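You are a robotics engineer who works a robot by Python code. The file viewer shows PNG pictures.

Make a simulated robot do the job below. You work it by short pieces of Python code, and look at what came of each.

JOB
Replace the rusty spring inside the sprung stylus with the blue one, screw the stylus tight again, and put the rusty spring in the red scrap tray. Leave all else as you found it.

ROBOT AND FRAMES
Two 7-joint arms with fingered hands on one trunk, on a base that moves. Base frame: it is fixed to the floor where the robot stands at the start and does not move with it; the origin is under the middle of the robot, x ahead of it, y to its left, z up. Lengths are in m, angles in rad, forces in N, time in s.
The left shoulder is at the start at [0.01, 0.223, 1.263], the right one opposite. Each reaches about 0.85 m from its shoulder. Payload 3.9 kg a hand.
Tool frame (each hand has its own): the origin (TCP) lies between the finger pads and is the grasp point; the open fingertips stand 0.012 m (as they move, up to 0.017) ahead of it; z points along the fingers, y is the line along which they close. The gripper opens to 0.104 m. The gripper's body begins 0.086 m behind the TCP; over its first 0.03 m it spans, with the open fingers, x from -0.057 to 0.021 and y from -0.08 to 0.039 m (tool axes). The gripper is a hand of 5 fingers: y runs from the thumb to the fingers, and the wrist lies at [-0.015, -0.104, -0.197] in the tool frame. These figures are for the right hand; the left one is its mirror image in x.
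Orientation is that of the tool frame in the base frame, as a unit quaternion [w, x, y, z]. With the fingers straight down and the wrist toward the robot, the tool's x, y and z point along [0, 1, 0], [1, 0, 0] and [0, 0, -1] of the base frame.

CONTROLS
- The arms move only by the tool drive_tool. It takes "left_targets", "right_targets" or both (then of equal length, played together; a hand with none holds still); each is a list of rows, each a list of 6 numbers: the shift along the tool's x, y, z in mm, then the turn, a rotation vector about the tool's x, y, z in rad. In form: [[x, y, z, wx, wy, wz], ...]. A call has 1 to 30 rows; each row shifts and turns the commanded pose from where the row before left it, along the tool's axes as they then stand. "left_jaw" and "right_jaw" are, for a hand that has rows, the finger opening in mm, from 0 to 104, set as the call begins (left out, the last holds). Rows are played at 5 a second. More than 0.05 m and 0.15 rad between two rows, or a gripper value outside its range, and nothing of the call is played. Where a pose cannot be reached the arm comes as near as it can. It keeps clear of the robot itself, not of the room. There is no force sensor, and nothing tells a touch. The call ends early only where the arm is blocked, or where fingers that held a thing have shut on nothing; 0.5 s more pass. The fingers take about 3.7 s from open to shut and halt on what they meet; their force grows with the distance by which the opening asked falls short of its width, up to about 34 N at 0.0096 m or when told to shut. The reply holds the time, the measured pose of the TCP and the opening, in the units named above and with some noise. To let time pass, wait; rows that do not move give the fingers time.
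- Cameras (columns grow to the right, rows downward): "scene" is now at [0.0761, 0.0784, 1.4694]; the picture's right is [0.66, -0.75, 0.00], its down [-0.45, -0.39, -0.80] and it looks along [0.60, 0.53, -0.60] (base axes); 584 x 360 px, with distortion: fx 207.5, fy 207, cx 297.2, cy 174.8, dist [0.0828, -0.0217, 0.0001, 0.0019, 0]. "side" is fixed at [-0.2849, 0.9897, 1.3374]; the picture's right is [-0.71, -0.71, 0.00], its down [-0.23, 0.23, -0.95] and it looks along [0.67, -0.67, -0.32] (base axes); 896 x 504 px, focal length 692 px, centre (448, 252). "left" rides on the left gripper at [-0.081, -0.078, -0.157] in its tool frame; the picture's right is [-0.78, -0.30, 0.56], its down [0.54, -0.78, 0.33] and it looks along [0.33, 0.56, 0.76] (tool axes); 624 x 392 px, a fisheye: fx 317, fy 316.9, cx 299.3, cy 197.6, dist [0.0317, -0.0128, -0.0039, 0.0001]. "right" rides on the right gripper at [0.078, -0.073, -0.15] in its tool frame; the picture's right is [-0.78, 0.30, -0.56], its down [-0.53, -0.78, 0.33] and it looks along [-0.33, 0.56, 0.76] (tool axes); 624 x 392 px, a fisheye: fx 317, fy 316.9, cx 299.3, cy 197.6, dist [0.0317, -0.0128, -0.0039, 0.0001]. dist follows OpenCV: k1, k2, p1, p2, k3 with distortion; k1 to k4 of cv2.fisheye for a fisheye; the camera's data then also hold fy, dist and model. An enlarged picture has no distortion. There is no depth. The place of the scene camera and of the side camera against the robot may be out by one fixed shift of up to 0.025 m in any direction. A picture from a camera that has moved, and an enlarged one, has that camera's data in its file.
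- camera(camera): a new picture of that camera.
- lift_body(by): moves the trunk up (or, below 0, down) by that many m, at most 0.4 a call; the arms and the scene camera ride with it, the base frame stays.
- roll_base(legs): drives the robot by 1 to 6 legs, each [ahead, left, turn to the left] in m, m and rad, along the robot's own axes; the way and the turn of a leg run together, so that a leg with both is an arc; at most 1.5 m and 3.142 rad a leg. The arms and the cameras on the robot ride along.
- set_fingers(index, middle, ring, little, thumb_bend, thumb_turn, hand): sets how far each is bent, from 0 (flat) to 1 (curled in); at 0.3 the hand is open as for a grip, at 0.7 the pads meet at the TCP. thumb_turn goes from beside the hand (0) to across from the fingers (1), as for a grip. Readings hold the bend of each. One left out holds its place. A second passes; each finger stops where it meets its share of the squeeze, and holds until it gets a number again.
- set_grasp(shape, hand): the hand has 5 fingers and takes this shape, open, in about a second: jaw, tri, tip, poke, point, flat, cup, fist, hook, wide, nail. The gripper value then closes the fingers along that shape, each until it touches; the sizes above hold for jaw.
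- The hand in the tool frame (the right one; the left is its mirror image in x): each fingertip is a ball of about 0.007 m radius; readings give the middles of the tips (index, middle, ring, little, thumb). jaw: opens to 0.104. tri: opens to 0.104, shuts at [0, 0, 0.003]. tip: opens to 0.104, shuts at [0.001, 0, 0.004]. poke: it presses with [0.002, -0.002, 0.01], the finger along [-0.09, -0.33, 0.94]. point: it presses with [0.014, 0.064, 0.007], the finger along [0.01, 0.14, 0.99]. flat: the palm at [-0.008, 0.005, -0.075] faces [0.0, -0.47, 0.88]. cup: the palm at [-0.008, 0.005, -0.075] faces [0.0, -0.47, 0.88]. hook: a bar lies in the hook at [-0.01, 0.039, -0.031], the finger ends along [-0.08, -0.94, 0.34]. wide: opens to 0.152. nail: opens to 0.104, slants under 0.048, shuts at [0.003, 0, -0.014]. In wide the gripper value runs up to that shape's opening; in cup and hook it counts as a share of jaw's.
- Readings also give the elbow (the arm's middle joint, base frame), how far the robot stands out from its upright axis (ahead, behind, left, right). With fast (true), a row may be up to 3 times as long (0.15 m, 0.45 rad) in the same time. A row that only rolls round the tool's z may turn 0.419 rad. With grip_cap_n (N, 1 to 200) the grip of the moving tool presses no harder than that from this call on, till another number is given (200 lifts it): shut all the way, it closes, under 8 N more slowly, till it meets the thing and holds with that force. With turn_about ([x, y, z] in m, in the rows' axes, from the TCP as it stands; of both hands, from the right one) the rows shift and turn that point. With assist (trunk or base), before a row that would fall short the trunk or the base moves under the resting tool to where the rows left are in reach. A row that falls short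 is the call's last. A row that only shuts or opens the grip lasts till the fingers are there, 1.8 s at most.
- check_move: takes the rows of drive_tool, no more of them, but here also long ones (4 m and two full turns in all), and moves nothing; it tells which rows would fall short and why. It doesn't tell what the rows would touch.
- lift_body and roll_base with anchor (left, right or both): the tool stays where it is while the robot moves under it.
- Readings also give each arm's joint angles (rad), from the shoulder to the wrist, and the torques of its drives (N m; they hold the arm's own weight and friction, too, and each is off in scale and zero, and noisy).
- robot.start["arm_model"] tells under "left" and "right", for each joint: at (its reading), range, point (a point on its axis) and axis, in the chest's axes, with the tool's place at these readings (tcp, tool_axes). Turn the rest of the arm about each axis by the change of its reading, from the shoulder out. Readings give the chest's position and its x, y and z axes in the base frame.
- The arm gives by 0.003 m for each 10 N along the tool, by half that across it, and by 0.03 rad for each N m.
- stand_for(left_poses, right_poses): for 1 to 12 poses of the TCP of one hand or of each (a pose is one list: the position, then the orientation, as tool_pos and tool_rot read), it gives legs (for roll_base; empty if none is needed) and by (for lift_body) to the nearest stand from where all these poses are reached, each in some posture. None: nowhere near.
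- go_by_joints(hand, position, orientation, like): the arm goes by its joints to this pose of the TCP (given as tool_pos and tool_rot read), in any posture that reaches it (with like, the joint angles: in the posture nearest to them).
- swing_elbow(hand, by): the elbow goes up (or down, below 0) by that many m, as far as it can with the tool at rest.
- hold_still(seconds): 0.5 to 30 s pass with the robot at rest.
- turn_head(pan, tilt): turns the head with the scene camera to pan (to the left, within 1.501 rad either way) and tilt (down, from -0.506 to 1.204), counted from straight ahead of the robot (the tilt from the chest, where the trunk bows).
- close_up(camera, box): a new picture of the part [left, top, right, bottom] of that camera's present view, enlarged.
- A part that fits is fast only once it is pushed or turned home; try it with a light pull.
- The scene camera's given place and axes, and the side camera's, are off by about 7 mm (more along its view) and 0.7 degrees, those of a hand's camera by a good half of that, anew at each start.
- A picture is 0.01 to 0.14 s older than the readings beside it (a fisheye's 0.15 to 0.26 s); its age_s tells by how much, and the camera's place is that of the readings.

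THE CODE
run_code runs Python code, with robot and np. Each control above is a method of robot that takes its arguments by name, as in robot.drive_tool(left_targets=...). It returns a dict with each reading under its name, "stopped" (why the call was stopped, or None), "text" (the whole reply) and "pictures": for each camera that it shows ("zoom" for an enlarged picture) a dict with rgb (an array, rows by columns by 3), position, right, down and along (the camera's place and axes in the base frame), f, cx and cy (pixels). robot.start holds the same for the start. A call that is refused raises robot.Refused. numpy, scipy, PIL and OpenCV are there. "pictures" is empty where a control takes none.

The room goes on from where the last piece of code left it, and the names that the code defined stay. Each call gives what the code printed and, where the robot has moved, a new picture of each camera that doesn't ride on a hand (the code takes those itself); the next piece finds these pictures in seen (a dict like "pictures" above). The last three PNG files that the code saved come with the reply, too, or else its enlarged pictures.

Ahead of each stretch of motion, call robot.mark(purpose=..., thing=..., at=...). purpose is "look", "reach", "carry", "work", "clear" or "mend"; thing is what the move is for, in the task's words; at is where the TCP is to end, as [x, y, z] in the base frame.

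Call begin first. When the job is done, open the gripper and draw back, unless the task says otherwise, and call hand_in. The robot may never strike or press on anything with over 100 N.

Request:
begin()

```text
The code runs in /workdir/runs/start0.
clock: 0.0
left_tool_pos: [0.3488, 0.4947, 1.0374]
left_tool_rot: [0.001, 0.707, 0.707, -0.001]
left_width: 0.1036
left_shape: jaw
left_bend: [0.3, 0.3, 0.3, 0.3, 0.3, 0.97]
left_fingertips: [[-0.0059, 0.0579, 0.0036], [0.0109, 0.0589, 0.0035], [0.0278, 0.0602, -0.0003], [0.0431, 0.0571, -0.0187], [0.0001, -0.0594, 0.002]]
left_joint angles: [-0.152, 0.885, 0.667, 2.026, 1.049, -1.559, -0.012]
left_joint torques: [4.91, 14.13, 4.7, 2.39, -0.03, 0.83, -0.09]
left_elbow: [-0.0059, 0.4858, 1.0645]
right_tool_pos: [0.3672, 0.0262, 0.9892]
right_tool_rot: [0.001, 0.707, 0.707, -0.001]
right_width: 0.1038
right_shape: jaw
right_bend: [0.3, 0.3, 0.3, 0.3, 0.3, 0.97]
right_fingertips: [[0.006, 0.0584, 0.0025], [-0.0114, 0.0591, 0.0041], [-0.0285, 0.0595, 0.0008], [-0.0428, 0.057, -0.019], [0.0005, -0.0584, 0.0021]]
right_joint angles: [0.456, -0.063, -0.852, 2.087, -0.204, -1.998, 0.752]
right_joint torques: [8.55, -5.54, 2.26, 4.19, -0.47, 0.48, -0.01]
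right_elbow: [0.1657, -0.1884, 0.9776]
trunk travel left (down, up): [-0.377, 0.014]
robot x, y, heading: [0.0037, -0.0002, 0.003]
stands out: [0.444, 0.313, 0.566, 0.282]
chest position: [-0.0301, 0.003, 1.2626]
chest axes: [[1.0, 0.0, -0.0011], [0.0, 1.0, -0.0023], [0.0011, 0.0023, 1.0]]
head pan, tilt: [0.719, 0.637]
at 0 s; pictures: scene, side
```

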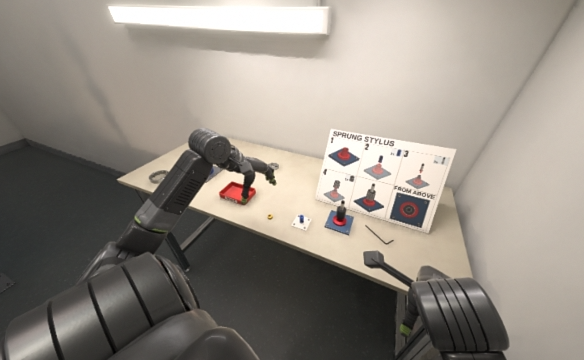

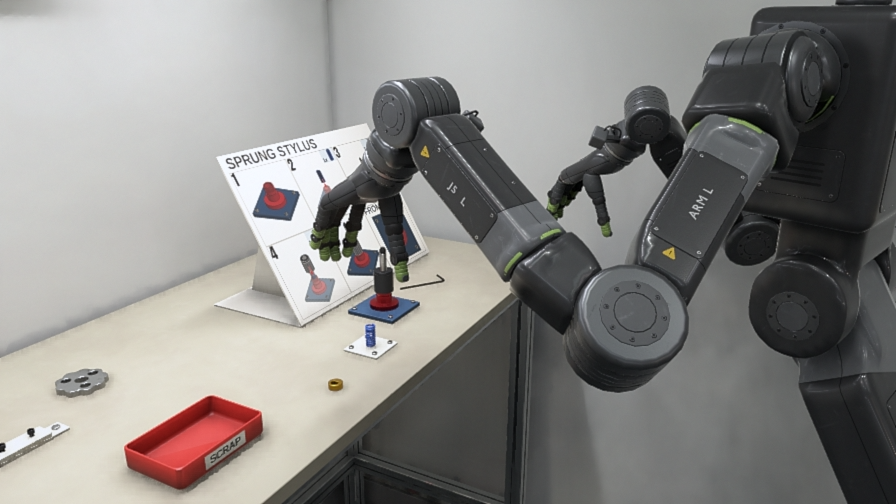

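```python
from PIL import Image
def save(p,name):
    Image.fromarray(np.asarray(p['rgb']).astype(np.uint8)).save(name)
print(robot.start.keys())
print(robot.start['arm_model'])
r=robot.close_up(camera='scene',box=[310,115,470,240]); save(r['pictures']['zoom'],'a.png'); print(r['text']); print({k:v for k,v in r['pictures']['zoom'].items() if k!='rgb'}, r['pictures']['zoom']['rgb'].shape)
r=robot.close_up(camera='side',box=[310,230,460,370]); save(r['pictures']['zoom'],'b.png')
r=robot.close_up(camera='side',box=[210,110,440,330]); save(r['pictures']['zoom'],'c.png')
```

```text
dict_keys(['stopped', 'text', 'clock', 'left_tool_pos', 'left_tool_rot', 'left_width', 'left_shape', 'left_bend', 'left_fingertips', 'left_joint angles', 'left_joint torques', 'left_elbow', 'right_tool_pos', 'right_tool_rot', 'right_width', 'right_shape', 'right_bend', 'right_fingertips', 'right_joint angles', 'right_joint torques', 'right_elbow', 'trunk travel left (down, up)', 'robot x, y, heading', 'stands out', 'chest position', 'chest axes', 'head pan, tilt', 'pictures', 'arm_model'])
{'left': {'at': [-0.15202, 0.88471, 0.66724, 2.02598, 1.04912, -1.55928, -0.01274], 'range': [[-1.15192, 2.96706], [-0.40143, 2.56563], [-2.56563, 2.56563], [0.03491, 2.51327], [-2.86234, 2.86234], [-2.00713, 2.00713], [-3.00197, 3.00197]], 'point': [[0.0402, 0.1506, 0.001], [0.0402, 0.2201, 0.0011], [0.0308, 0.2963, -0.0602], [0.0258, 0.4819, -0.1963], [0.1094, 0.5003, -0.147], [0.2749, 0.5024, -0.0249], [0.308, 0.5026, -0.0688]], 'axis': [[0.0, -1.0, -0.0023], [0.9885, 0.0004, -0.1515], [0.096, -0.7752, 0.6243], [0.5196, -0.496, -0.6957], [-0.8048, -0.0105, -0.5935], [0.01, -0.9999, 0.004], [-0.6027, -0.0029, 0.798]], 'slides': [False, False, False, False, False, False, False], 'tcp': [0.3795, 0.4881, -0.2221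], 'tool_axes': [[0.0001, 1.0, 0.0036], [1.0, -0.0001, 0.0011], [0.0011, 0.0036, -1.0]]}, 'right': {'at': [0.45553, -0.06353, -0.85137, 2.08706, -0.20368, -1.99893, 0.75311], 'range': [[-1.15192, 2.96706], [-0.40143, 2.56563], [-2.56563, 2.56563], [0.03491, 2.51327], [-2.86234, 2.86234], [-2.00713, 2.00713], [-3.00197, 3.00197]], 'point': [[0.0402, -0.1565, 0.0002], [0.0402, -0.226, 0.0001], [0.0834, -0.2196, -0.088], [0.1954, -0.1895, -0.2868], [0.2358, -0.121, -0.2281], [0.2933, 0.0064, -0.0773], [0.3264, 0.0065, -0.1212]], 'axis': [[0.0, -1.0, -0.0023], [-0.8981, 0.001, -0.4398], [0.439, 0.0655, -0.8961], [0.6939, -0.6584, 0.2917], [0.2797, 0.6197, 0.7333], [0.5453, -0.7312, 0.4099], [0.6027, 0.0022, -0.7979]], 'slides': [False, False, False, False, False, False, False], 'tcp': [0.398, 0.022, -0.2744], 'tool_axes': [[0.0006, 1.0, 0.0031], [1.0, -0.0006, 0.0012], [0.0012, 0.0031, -1.0]]}}
2.89 times; it has an f, cx and cy of its own
{'position': array([0.0761, 0.0784, 1.4694]), 'right': array([ 0.6583, -0.7528,  0.001 ]), 'down': array([-0.4486, -0.3934, -0.8025]), 'along': array([ 0.6045,  0.5278, -0.5967]), 'f': 599.7, 'cx': 35.4, 'cy': 171.9, 'age_s': 0.125} (359, 584, 3)
at 0 s; pictures: a.png, b.png, c.png
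```

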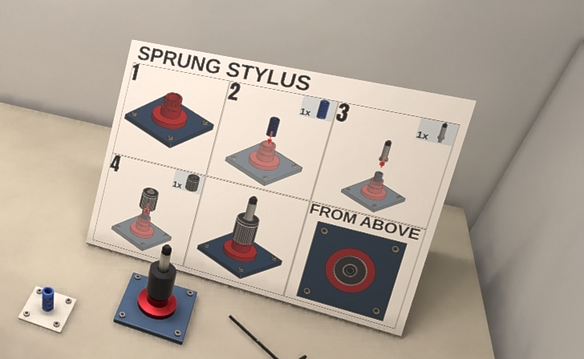

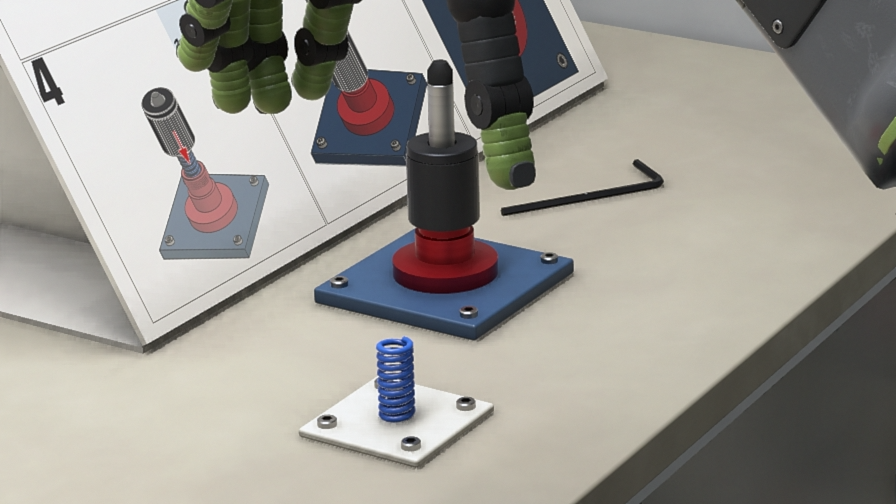

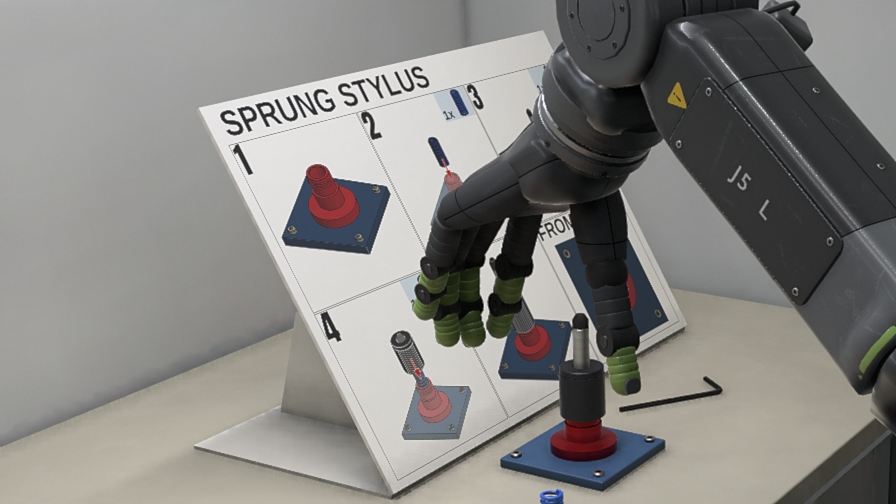

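```python
def zoom(cam,box,name=None,scale=1):
    r=robot.close_up(camera=cam,box=[float(b) for b in box]); p=r['pictures']['zoom']
    if name:
        im=Image.fromarray(np.asarray(p['rgb']).astype(np.uint8))
        if scale!=1: im=im.resize((int(im.width*scale),int(im.height*scale)),Image.LANCZOS)
        im.save(name)
    return p
p=zoom('scene',[355,140,415,180],'a.png',2)
p=zoom('scene',[395,150,455,195],'b.png',2)
p=zoom('scene',[318,168,395,215],'c.png',2)
```

```text
at 0 s; pictures: a.png, b.png, c.png
```

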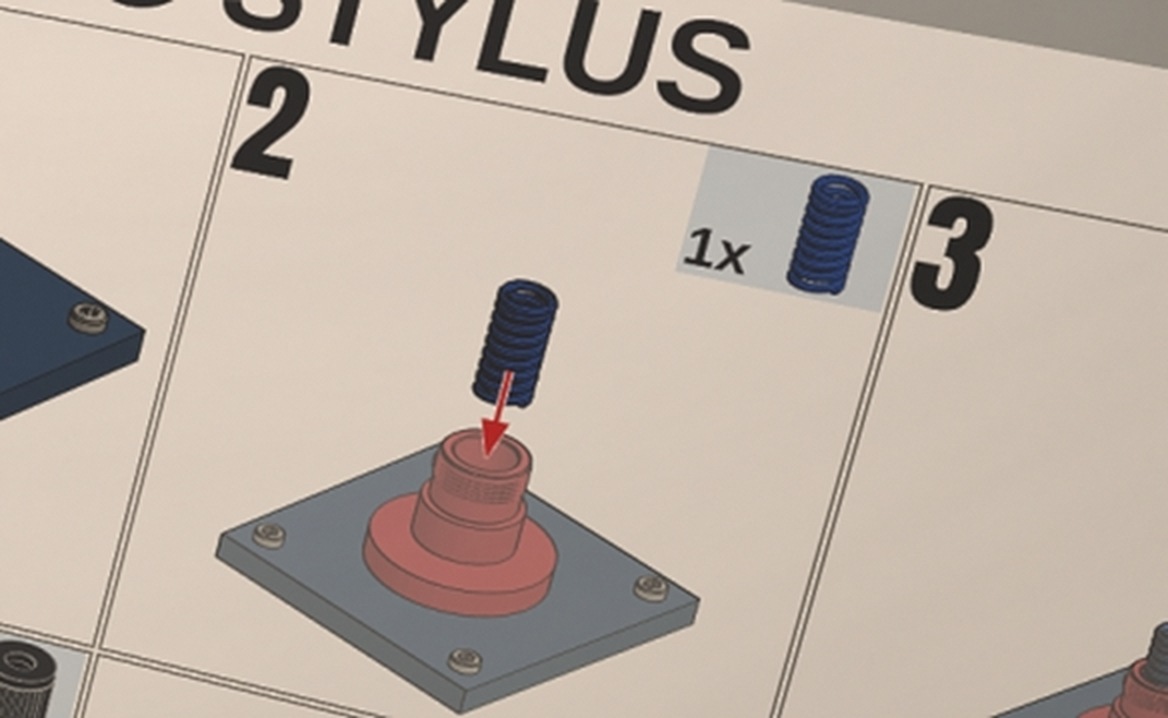

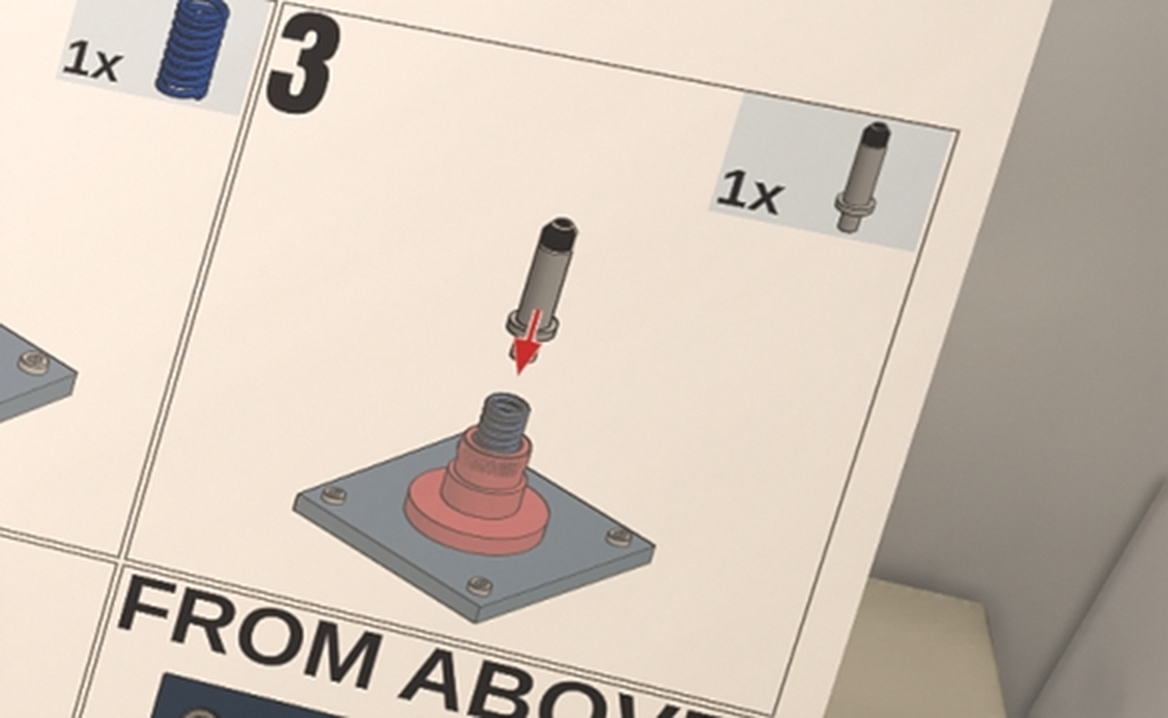

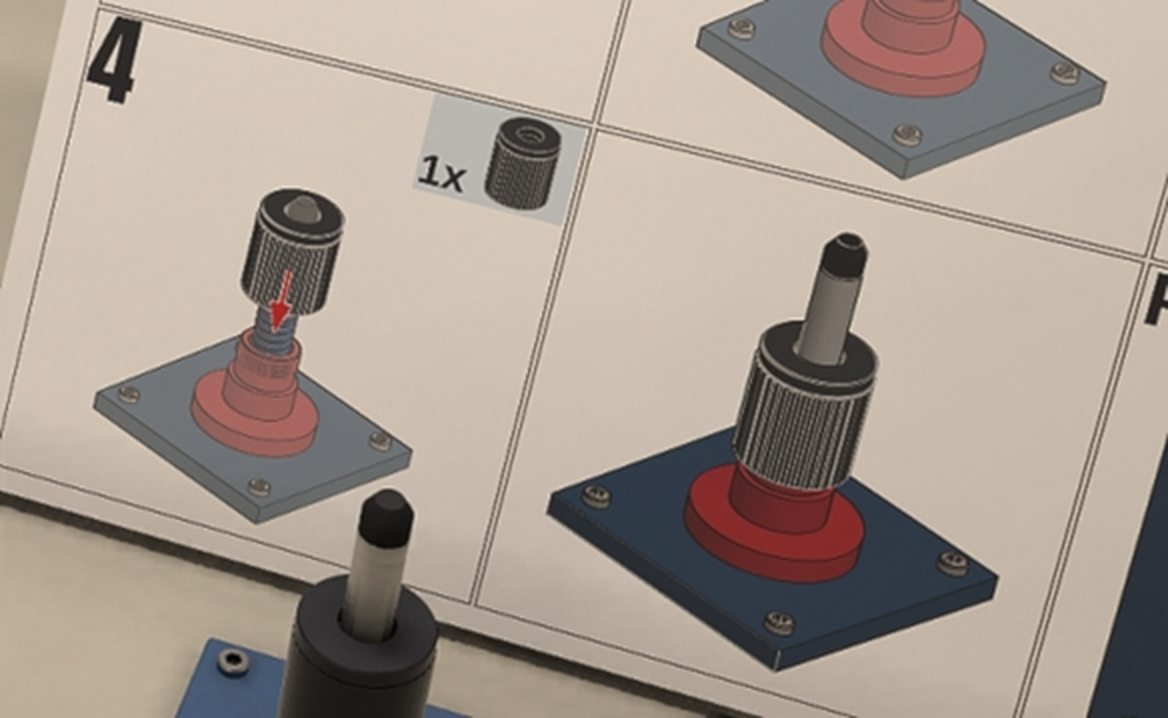

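```python
ps=zoom('scene',[285,190,365,240],'a.png',2)
pd=zoom('side',[310,240,460,365],'b.png',1.5)
def meta(p): return {k:v for k,v in p.items() if k!='rgb'}
print(meta(ps),ps['rgb'].shape);print(meta(pd),pd['rgb'].shape)
pl=robot.camera(camera='left')['pictures']['left']; pr=robot.camera(camera='right')['pictures']['right']
print(meta(pl));print(meta(pr))
Image.fromarray(np.vstack([pl['rgb'],pr['rgb']])).save('c.png')
```

```text
{'position': array([0.0761, 0.0784, 1.4694]), 'right': array([ 0.6583, -0.7528,  0.001 ]), 'down': array([-0.4486, -0.3934, -0.8025]), 'along': array([ 0.6045,  0.5278, -0.5967]), 'f': 1499.7, 'cx': 93.5, 'cy': -109.4, 'age_s': 0.125} (359, 584, 3)
{'position': array([-0.2849,  0.9897,  1.3374]), 'right': array([-0.7052, -0.709 ,  0.    ]), 'down': array([-0.2286,  0.2274, -0.9466]), 'along': array([ 0.6712, -0.6675, -0.3224]), 'f': 2791.6, 'cx': 702.0, 'cy': 48.4, 'age_s': 0.116} (504, 896, 3)
{'position': array([0.2709, 0.4113, 1.1943]), 'right': array([-0.2954, -0.7765, -0.5566]), 'down': array([-0.7768,  0.5344, -0.3331]), 'along': array([ 0.5562,  0.334 , -0.761 ]), 'f': 317.0, 'cx': 299.3, 'cy': 197.6, 'fy': 316.9, 'dist': array([ 0.0317, -0.0128, -0.0039,  0.0001]), 'model': 'fisheye', 'age_s': 0.221}
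{'position': array([0.2948, 0.1051, 1.1372]), 'right': array([ 0.2958, -0.7754,  0.5578]), 'down': array([-0.7776, -0.5347, -0.3309]), 'along': array([ 0.5549, -0.3359, -0.7611]), 'f': 317.0, 'cx': 299.3, 'cy': 197.6, 'fy': 316.9, 'dist': array([ 0.0317, -0.0128, -0.0039,  0.0001]), 'model': 'fisheye', 'age_s': 0.218}
at 0 s; pictures: a.png, b.png, c.png
```

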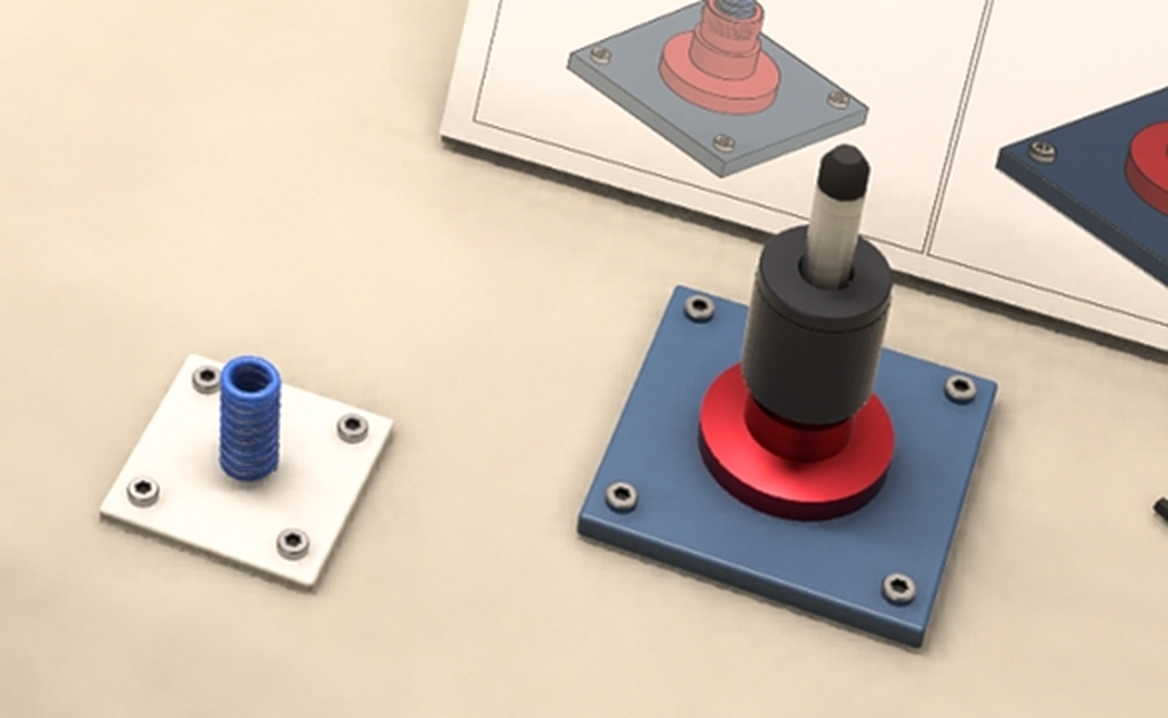

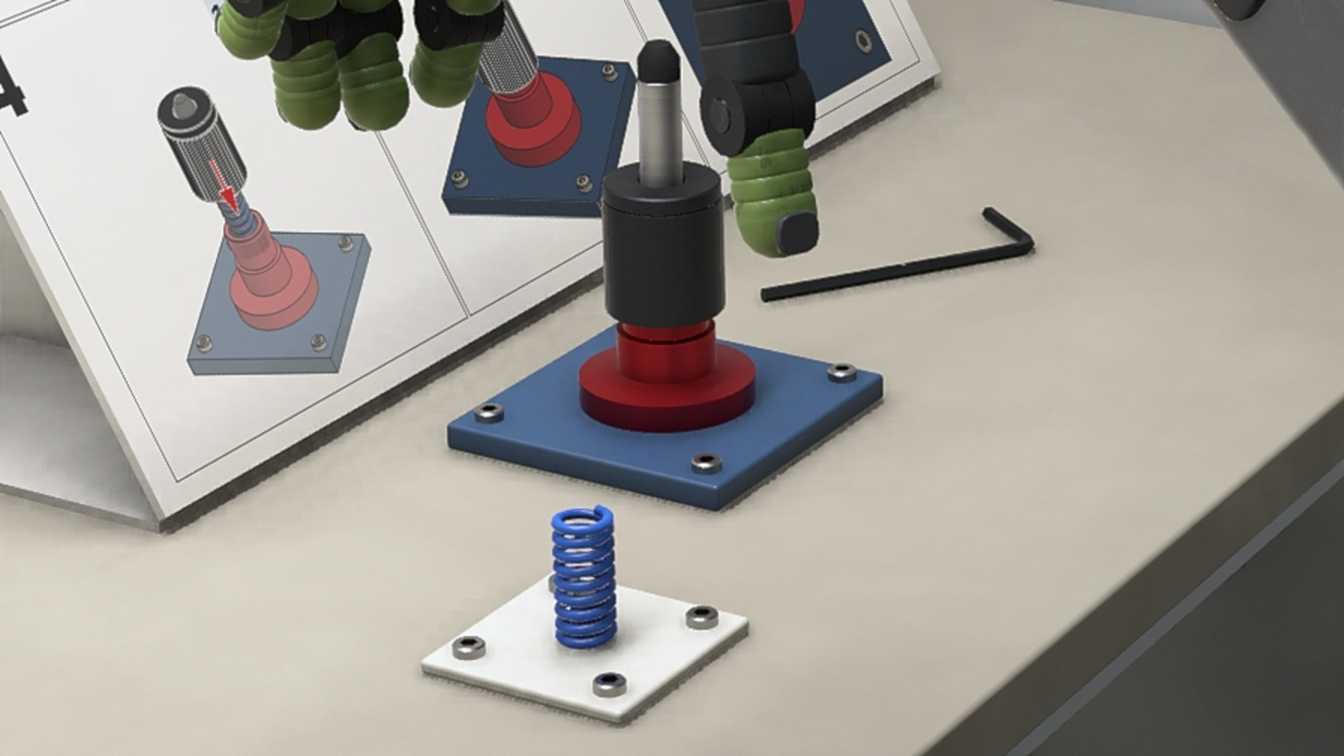

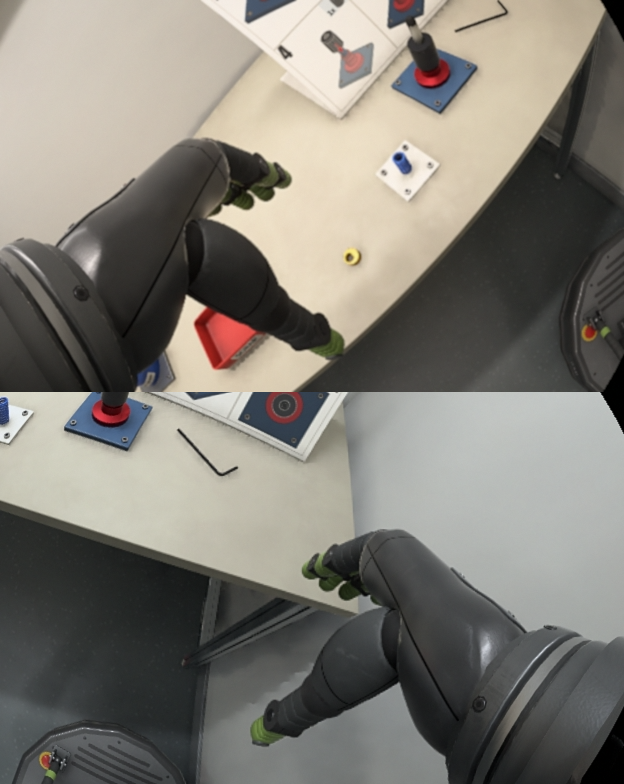

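```python
zl=zoom('left',[350,10,490,210],'a.png',2)
zr=zoom('right',[0,0,160,70],'b.png',2)
print(meta(zl),zl['rgb'].shape);print(meta(zr),zr['rgb'].shape)
zs2=zoom('scene',[110,130,330,250],'c.png',2); print(meta(zs2))
```

```text
{'position': array([0.2709, 0.4113, 1.1943]), 'right': array([-0.2954, -0.7765, -0.5566]), 'down': array([-0.7768,  0.5344, -0.3331]), 'along': array([ 0.5562,  0.334 , -0.761 ]), 'f': 766.5, 'cx': -49.8, 'cy': 589.9, 'age_s': 0.221} (624, 624, 3)
{'position': array([0.2948, 0.1051, 1.1372]), 'right': array([ 0.2958, -0.7754,  0.5578]), 'down': array([-0.7776, -0.5347, -0.3309]), 'along': array([ 0.5549, -0.3359, -0.7611]), 'f': 511.6, 'cx': 876.6, 'cy': 717.2, 'age_s': 0.218} (624, 624, 3)
{'position': array([0.0761, 0.0784, 1.4694]), 'right': array([ 0.6583, -0.7528,  0.001 ]), 'down': array([-0.4486, -0.3934, -0.8025]), 'along': array([ 0.6045,  0.5278, -0.5967]), 'f': 572.0, 'cx': 493.7, 'cy': 138.6, 'age_s': 0.125}
at 0 s; pictures: a.png, b.png, c.png
```

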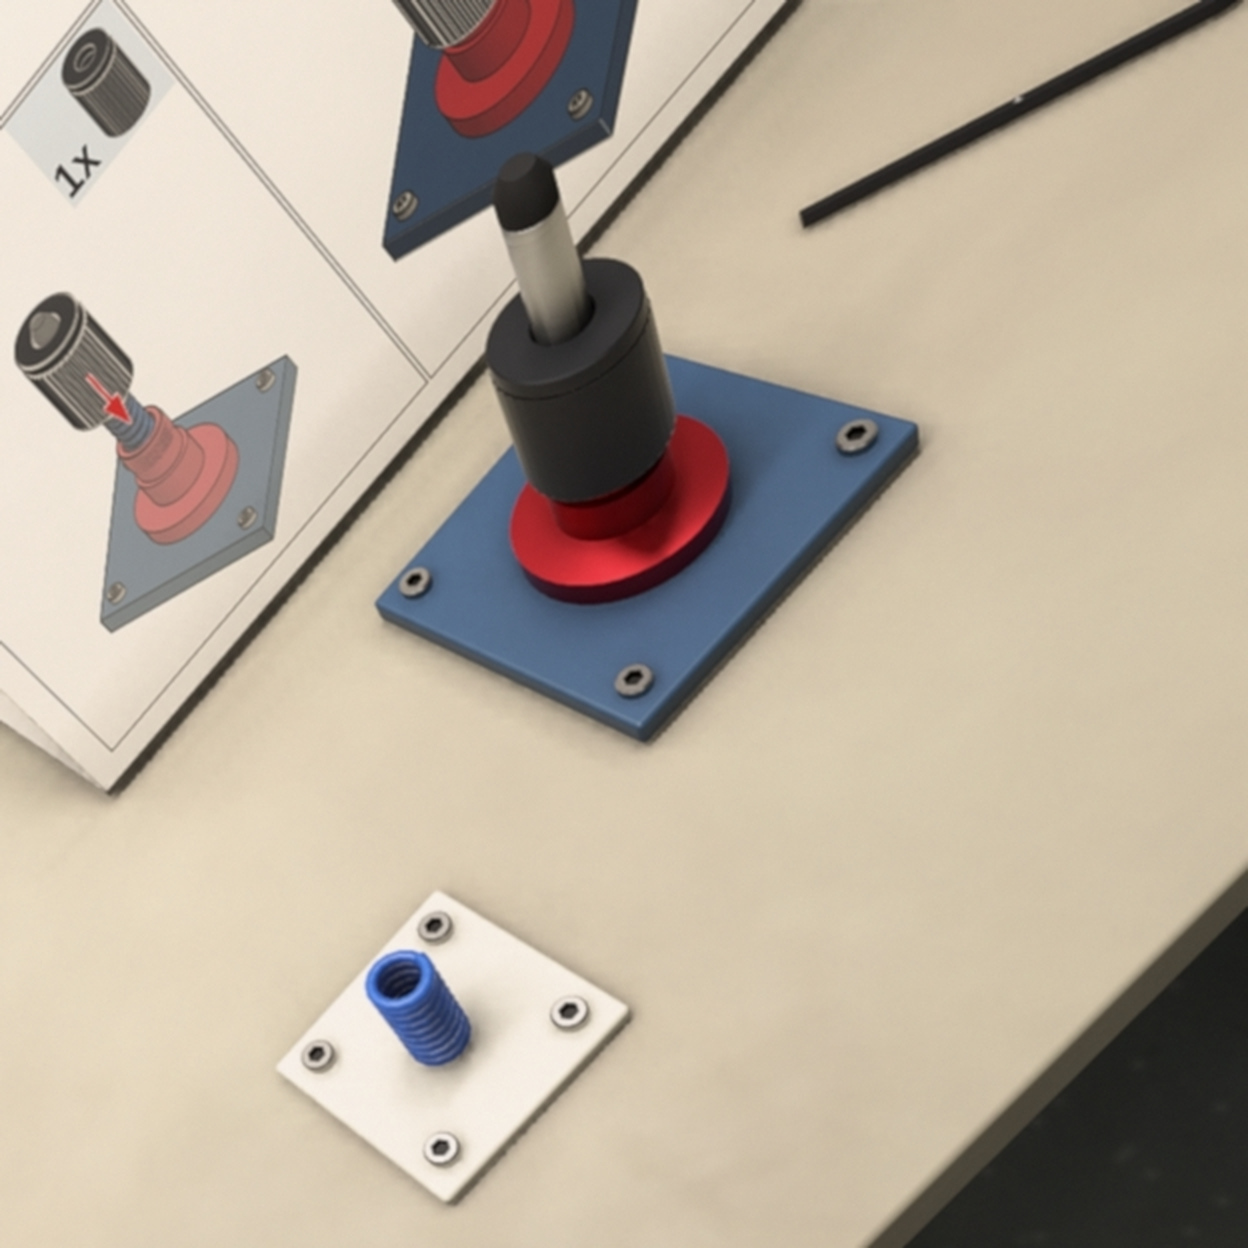

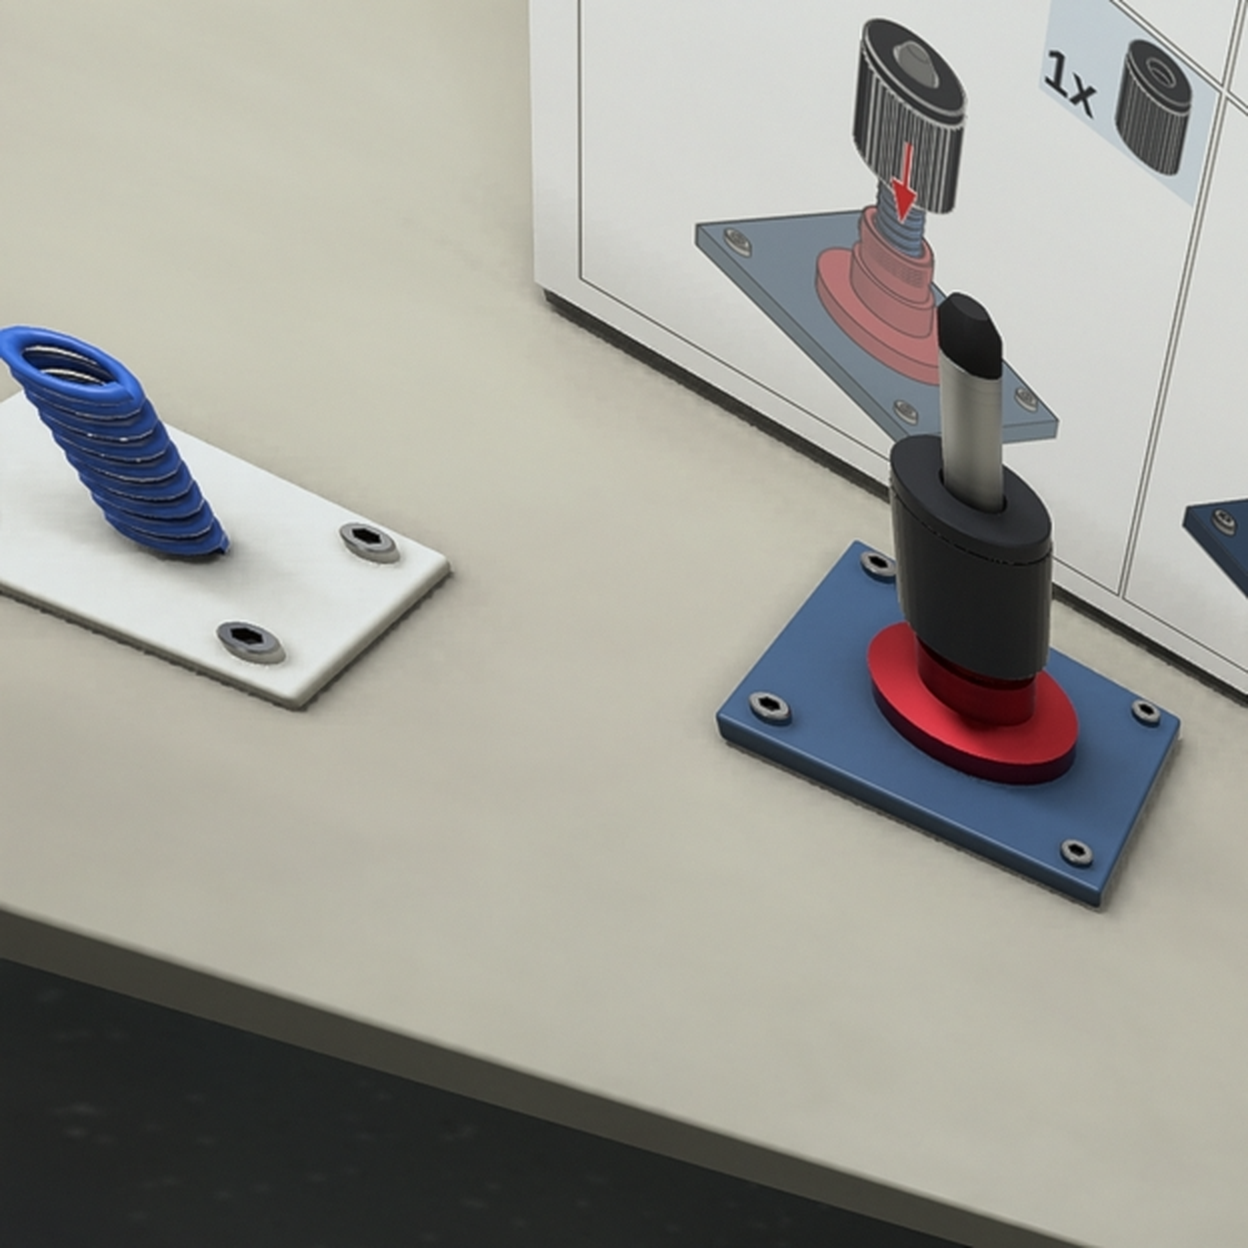

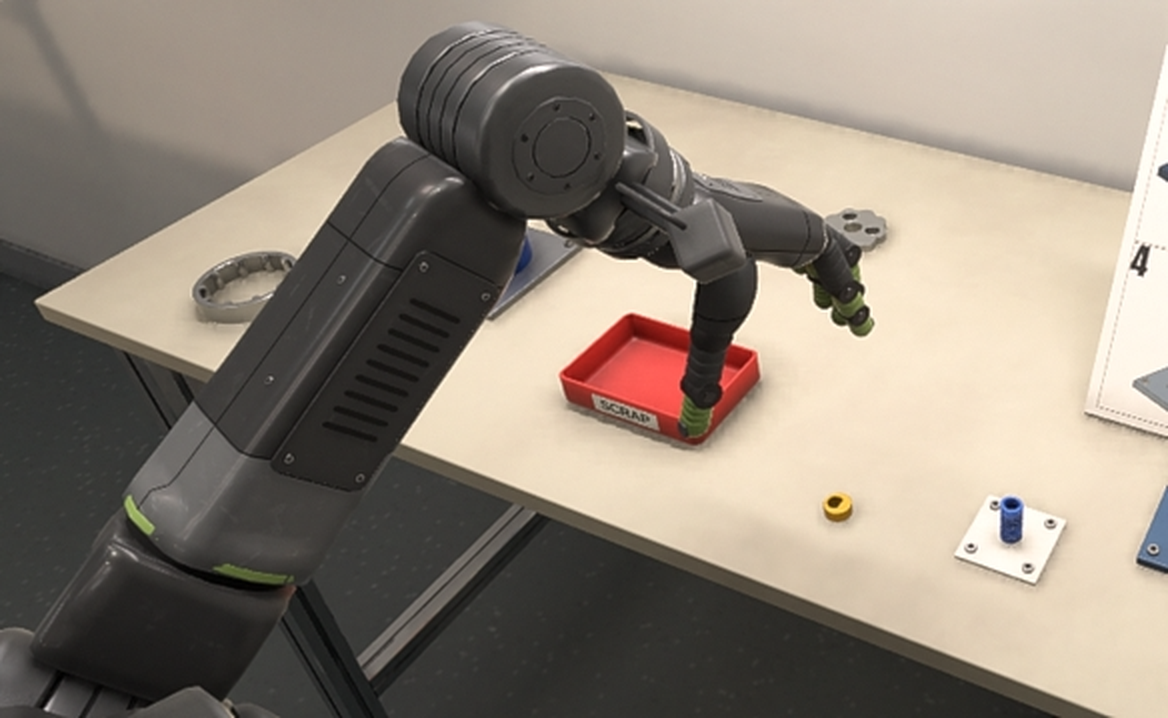

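```python
from scipy.spatial.transform import Rotation as Rot
from scipy.optimize import least_squares
np.set_printoptions(precision=4,suppress=True,linewidth=160)
def camR(p):
    M=np.array([p['right'],p['down'],p['along']]).T
    u,s,vt=np.linalg.svd(M); return u@vt
def ray(p,uv,sc=1,cor=None):
    u=(uv[0]+.5)/sc-.5; v=(uv[1]+.5)/sc-.5
    d=np.array([(u-p['cx'])/p['f'],(v-p['cy'])/p['f'],1.]); R=camR(p); o=np.array(p['position'],float)
    if cor is not None:
        o=o+R@cor[:3]; R=R@Rot.from_rotvec(cor[3:]).as_matrix()
    d=R@d; return o,d/np.linalg.norm(d)
def proj(p,X,sc=1,cor=None):
    R=camR(p); o=np.array(p['position'],float)
    if cor is not None:
        o=o+R@cor[:3]; R=R@Rot.from_rotvec(cor[3:]).as_matrix()
    c=(np.asarray(X)-o)@R
    uv=np.stack([c[...,0]/c[...,2]*p['f']+p['cx'],c[...,1]/c[...,2]*p['f']+p['cy']],-1)
    return (uv+.5)*sc-.5
def tri(rays):
    A=np.zeros((3,3));b=np.zeros(3)
    for o,d in rays:
        P=np.eye(3)-np.outer(d,d);A+=P;b+=P@o
    X=np.linalg.solve(A,b)
    return X,[float(np.linalg.norm(np.cross(X-o,d))) for o,d in rays]
def onz(r,z):
    o,d=r; return o+d*(z-o[2])/d[2]
views={'scene':(ps,2),'side':(pd,1.5),'left':(zl,2),'right':(zr,2)}
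obs={'B1':dict(scene=(621,495),side=(706,461),left=(633,679),right=(769,706)),
'B2':dict(scene=(898,586),side=(841,371),left=(856,435),right=(1076,850)),
'B3':dict(scene=(699,306),side=(488,410),left=(414,582),right=(877,563)),
'B4':dict(scene=(960,387),right=(1146,710)),
'W1':dict(scene=(143,488),side=(609,680),left=(441,1148)),
'W2':dict(scene=(293,541),side=(702,612),left=(569,1011),right=(247,637)),
'W3':dict(scene=(207,376),side=(468,642),left=(317,1054)),
'W4':dict(scene=(352,425),left=(434,926),right=(366,538)),
'tip':dict(scene=(845,152),side=(659,43),left=(524,163),right=(960,303)),
'spr':dict(scene=(251,376),side=(583,520),left=(399,977),right=(68,363))}
for k,o in obs.items():
    X,e=tri([ray(views[c][0],uv,views[c][1]) for c,uv in o.items()]); print(k,X,np.array(e))
    hh=[c for c in o if c in('left','right')]
    if len(hh)==2: print('    hands',*tri([ray(views[c][0],o[c],views[c][1]) for c in hh]))
cams=['scene','side','left','right']; keys=list(obs)
def res(x):
    cor={c:x[6*i:6*i+6] for i,c in enumerate(cams)}; P=x[24:].reshape(-1,3); r=[]
    for c in cams:
        sp,sr=(0.012,0.012) if c in('scene','side') else (0.003,0.006)
        r+=list(cor[c][:3]/sp)+list(cor[c][3:]/sr)
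    for k,X in zip(keys,P):
        for c,uv in obs[k].items(): r+=list((proj(views[c][0],X,views[c][1],cor[c])-uv)/(1.5 if k[0] in 'BW' else 4))
    r+=list((P[:4,2]-P[:4,2].mean())/0.0001)+list((P[4:8,2]-P[4:8,2].mean())/0.0001)
    return np.array(r)
x0=np.r_[np.zeros(24),np.concatenate([tri([ray(views[c][0],uv,views[c][1]) for c,uv in obs[k].items()])[0] for k in keys])]
s=least_squares(res,x0,x_scale=0.01); print(s.cost)
cor={c:s.x[6*i:6*i+6] for i,c in enumerate(cams)}; PT=dict(zip(keys,s.x[24:].reshape(-1,3)))
for c in cor: print(c,cor[c])
for k in PT: print(k,PT[k])
print(np.sqrt(np.diag(np.linalg.inv(s.jac.T@s.jac)))[24:27])
```

```text
B1 [0.5205 0.3244 0.8624] [0.0104 0.0089 0.0113 0.0132]
    hands [0.5295 0.3292 0.8371] [0.0014604350758071598, 0.0014604350758072695]
B2 [0.5413 0.2567 0.8631] [0.0104 0.0085 0.0109 0.0119]
    hands [0.5503 0.2582 0.8397] [0.0012748760853179518, 0.0012748760853178726]
B3 [0.5885 0.3463 0.8621] [0.0105 0.01   0.0114 0.0141]
    hands [0.601  0.3528 0.8363] [0.0022036461294154897, 0.002203646129415472]
B4 [0.6869 0.3112 0.7832] [0.0068 0.0068]
W1 [0.4403 0.4225 0.8691] [0.0094 0.0018 0.01  ]
W2 [0.4565 0.3795 0.859 ] [0.0103 0.0083 0.0117 0.0136]
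    hands [0.4629 0.3875 0.8315] [0.0005285357332123986, 0.0005285357332124335]
W3 [0.4795 0.4349 0.8691] [0.0093 0.002  0.0105]
W4 [0.5084 0.4022 0.8368] [0.0131 0.0052 0.008 ]
    hands [0.5048 0.4014 0.8308] [0.0012411865764368753, 0.0012411865764369093]
tip [0.5652 0.3011 0.9643] [0.0105 0.0109 0.009  0.014 ]
    hands [0.5726 0.3042 0.9472] [0.003262305710522302, 0.003262305710522317]
spr [0.4707 0.4058 0.8881] [0.0108 0.0087 0.0113 0.0141]
    hands [0.4779 0.4153 0.8623] [0.0010666163869381296, 0.001066616386938035]
10.733946232326161
scene [-0.0028  0.0116 -0.0053 -0.0024 -0.0079 -0.0005]
side [ 0.0003  0.0157 -0.0083 -0.0034 -0.0062 -0.0088]
left [ 0.0025 -0.0021  0.0045  0.0014  0.0029 -0.    ]
right [ 0.0012 -0.0007 -0.0057  0.0049 -0.0081  0.0059]
B1 [0.5219 0.3299 0.85  ]
B2 [0.5438 0.261  0.85  ]
B3 [0.5907 0.3522 0.85  ]
B4 [0.6124 0.283  0.85  ]
W1 [0.4436 0.4263 0.8466]
W2 [0.4565 0.3859 0.8467]
W3 [0.4839 0.4392 0.8467]
W4 [0.4965 0.3989 0.8466]
tip [0.5662 0.3058 0.9549]
spr [0.4705 0.4125 0.877 ]
[0.0037 0.0026 0.0042]
at 0 s; pictures: none, as the robot has not moved
```

```python
from PIL import ImageDraw
def q2R(q): return Rot.from_quat([q[1],q[2],q[3],q[0]]).as_matrix()
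def R2q(R):
    q=Rot.from_matrix(R).as_quat(); return [float(q[3]),float(q[0]),float(q[1]),float(q[2])]
def pose(r,h): return np.array(r[h+'_tool_pos'],float),q2R(r[h+'_tool_rot'])
def tips(r,h):
    p,R=pose(r,h); return p+np.array(r[h+'_fingertips'])@R.T
def img(p,sc=1):
    im=Image.fromarray(np.asarray(p['rgb']).astype(np.uint8))
    return im.resize((int(im.width*sc),int(im.height*sc)),Image.LANCZOS) if sc!=1 else im
def drawballs(im,p,Xs,sc,cor=None,rad=0.007,col=(255,0,255)):
    d=ImageDraw.Draw(im); o=np.array(p['position'])
    for X in Xs:
        v=X-o; v/=np.linalg.norm(v); a=np.cross(v,[0.3,0.1,1]);a/=np.linalg.norm(a);b=np.cross(v,a)
        t=np.linspace(0,2*np.pi,40); uv=proj(p,X+rad*(np.outer(np.cos(t),a)+np.outer(np.sin(t),b)),sc,cor)
        d.line([tuple(x) for x in uv],fill=col,width=1)
    return im
st=robot.start
r=robot.camera(camera='side'); print(r.keys())
f_side=zoom('side',[295,200,435,290]); drawballs(img(f_side,1.5),f_side,tips(st,'left'),1.5).save('a.png')
f_side2=zoom('side',[520,170,650,250]); drawballs(img(f_side2,1.5),f_side2,tips(st,'right'),1.5).save('b.png')
f_sc=zoom('scene',[225,165,295,210]); drawballs(img(f_sc,2),f_sc,tips(st,'left'),2).save('c.png')
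print(proj(f_side,tips(st,'left'),1.5),proj(f_side2,tips(st,'right'),1.5),proj(f_sc,tips(st,'left'),2))
```

```text
dict_keys(['stopped', 'text', 'taken', 'pictures'])
[[509.5687 536.8492]
 [416.4866 561.2906]
 [317.9522 562.9171]
 [236.4332 476.0727]
 [982.6841 737.8818]] [[324.4735 518.8816]
 [377.2984 507.5187]
 [430.6764 472.4422]
 [491.377  360.8554]
 [874.8718 644.2905]] [[724.4137 351.9004]
 [672.6069 314.8628]
 [621.2046 264.1159]
 [551.975  171.4645]
 [227.2526 641.463 ]]
at 0 s; pictures: a.png, b.png, c.png
```

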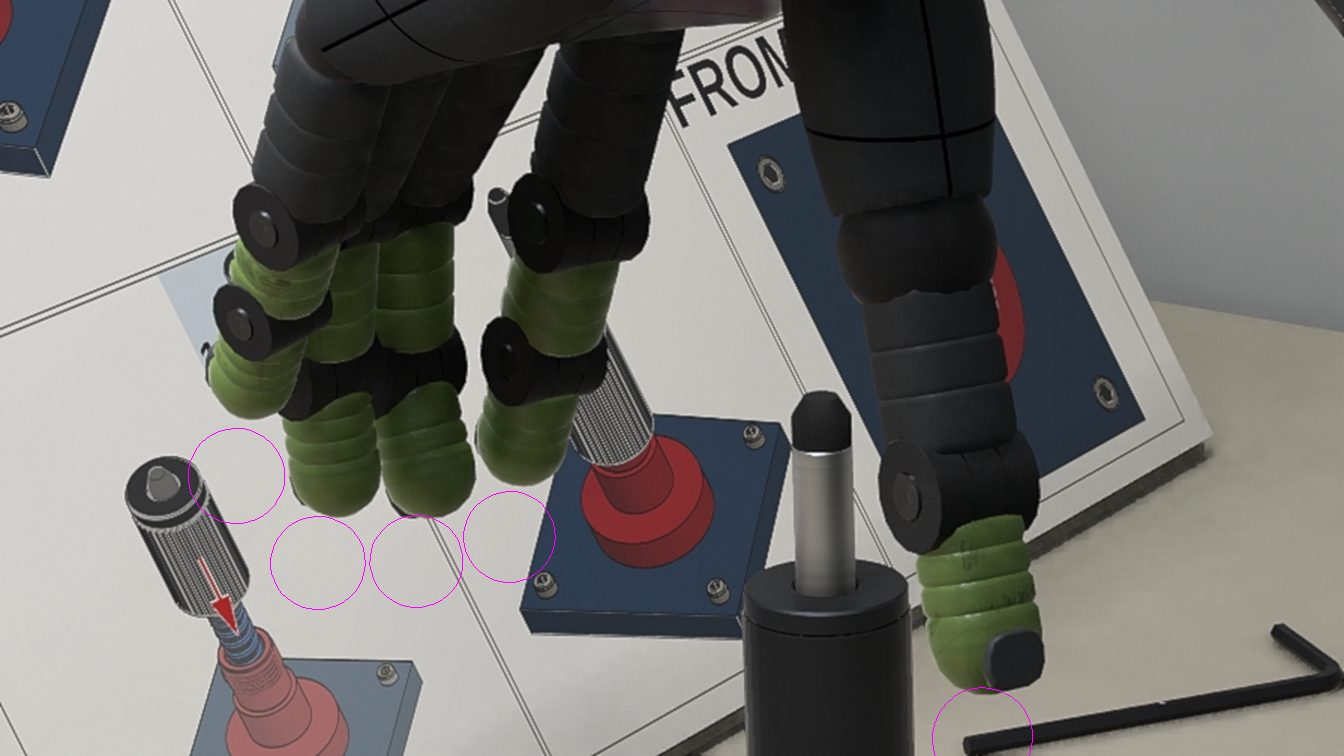

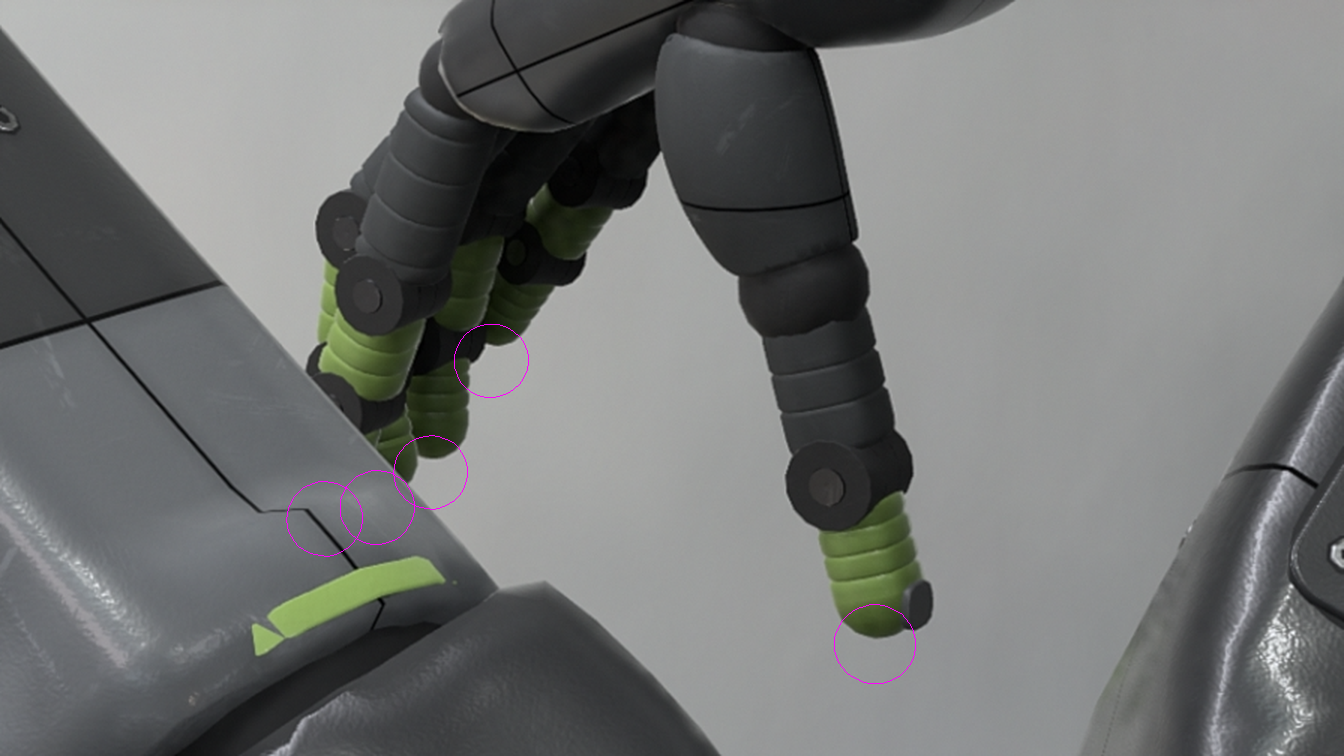

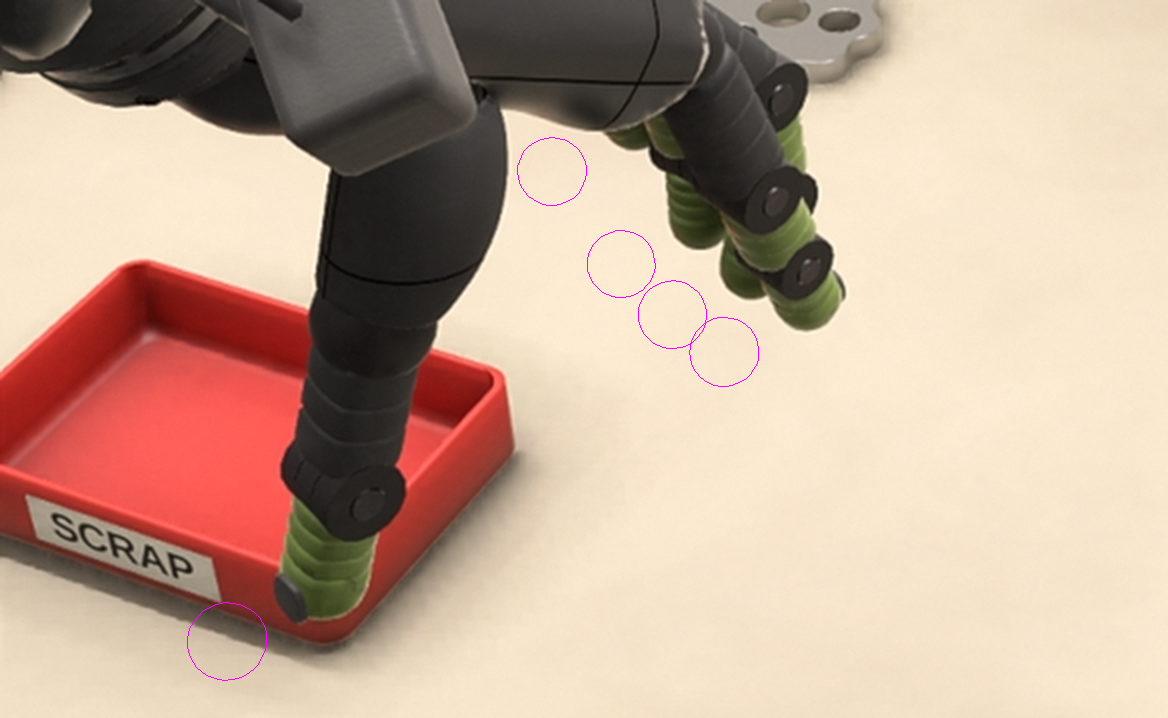

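```python
f_l=zoom('left',[190,150,400,370]); drawballs(img(f_l,2),f_l,tips(st,'left'),2).save('a.png')
f_r=zoom('right',[220,140,420,365]); drawballs(img(f_r,2),f_r,tips(st,'right'),2).save('b.png')
print(proj(f_l,tips(st,'left'),2),proj(f_r,tips(st,'right'),2))
print(meta(f_l),meta(f_r))
for h,p in (('left',f_l),('right',f_r)):
    P,R=pose(st,h); print(R.T@(p['position']-P), R.T@camR(p))
```

```text
[[ 572.73    174.5473]
 [ 481.9437  233.4168]
 [ 377.7357  280.0389]
 [ 212.6746  313.6741]
 [ 832.9573 1084.4654]] [[ 583.1388  204.27  ]
 [ 671.5899  273.414 ]
 [ 775.6201  327.838 ]
 [ 948.8153  351.5463]
 [ 303.0334 1146.3588]]
{'position': array([0.2709, 0.4113, 1.1943]), 'right': array([-0.2954, -0.7765, -0.5566]), 'down': array([-0.7768,  0.5344, -0.3331]), 'along': array([ 0.5562,  0.334 , -0.761 ]), 'f': 797.7, 'cx': 325.2, 'cy': 124.9, 'age_s': 0.221} {'position': array([0.2948, 0.1051, 1.1372]), 'right': array([ 0.2958, -0.7754,  0.5578]), 'down': array([-0.7776, -0.5347, -0.3309]), 'along': array([ 0.5549, -0.3359, -0.7611]), 'f': 778.5, 'cx': 249.9, 'cy': 149.4, 'age_s': 0.218}
[-0.0838 -0.0779 -0.1567] [[-0.7749  0.5353  0.3361]
 [-0.2954 -0.7768  0.5561]
 [ 0.5588  0.3316  0.7601]]
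[ 0.0785 -0.0724 -0.1482] [[-0.777  -0.5337 -0.3337]
 [ 0.2958 -0.7776  0.5549]
 [-0.5557  0.3324  0.7621]]
at 0 s; pictures: a.png, b.png
```

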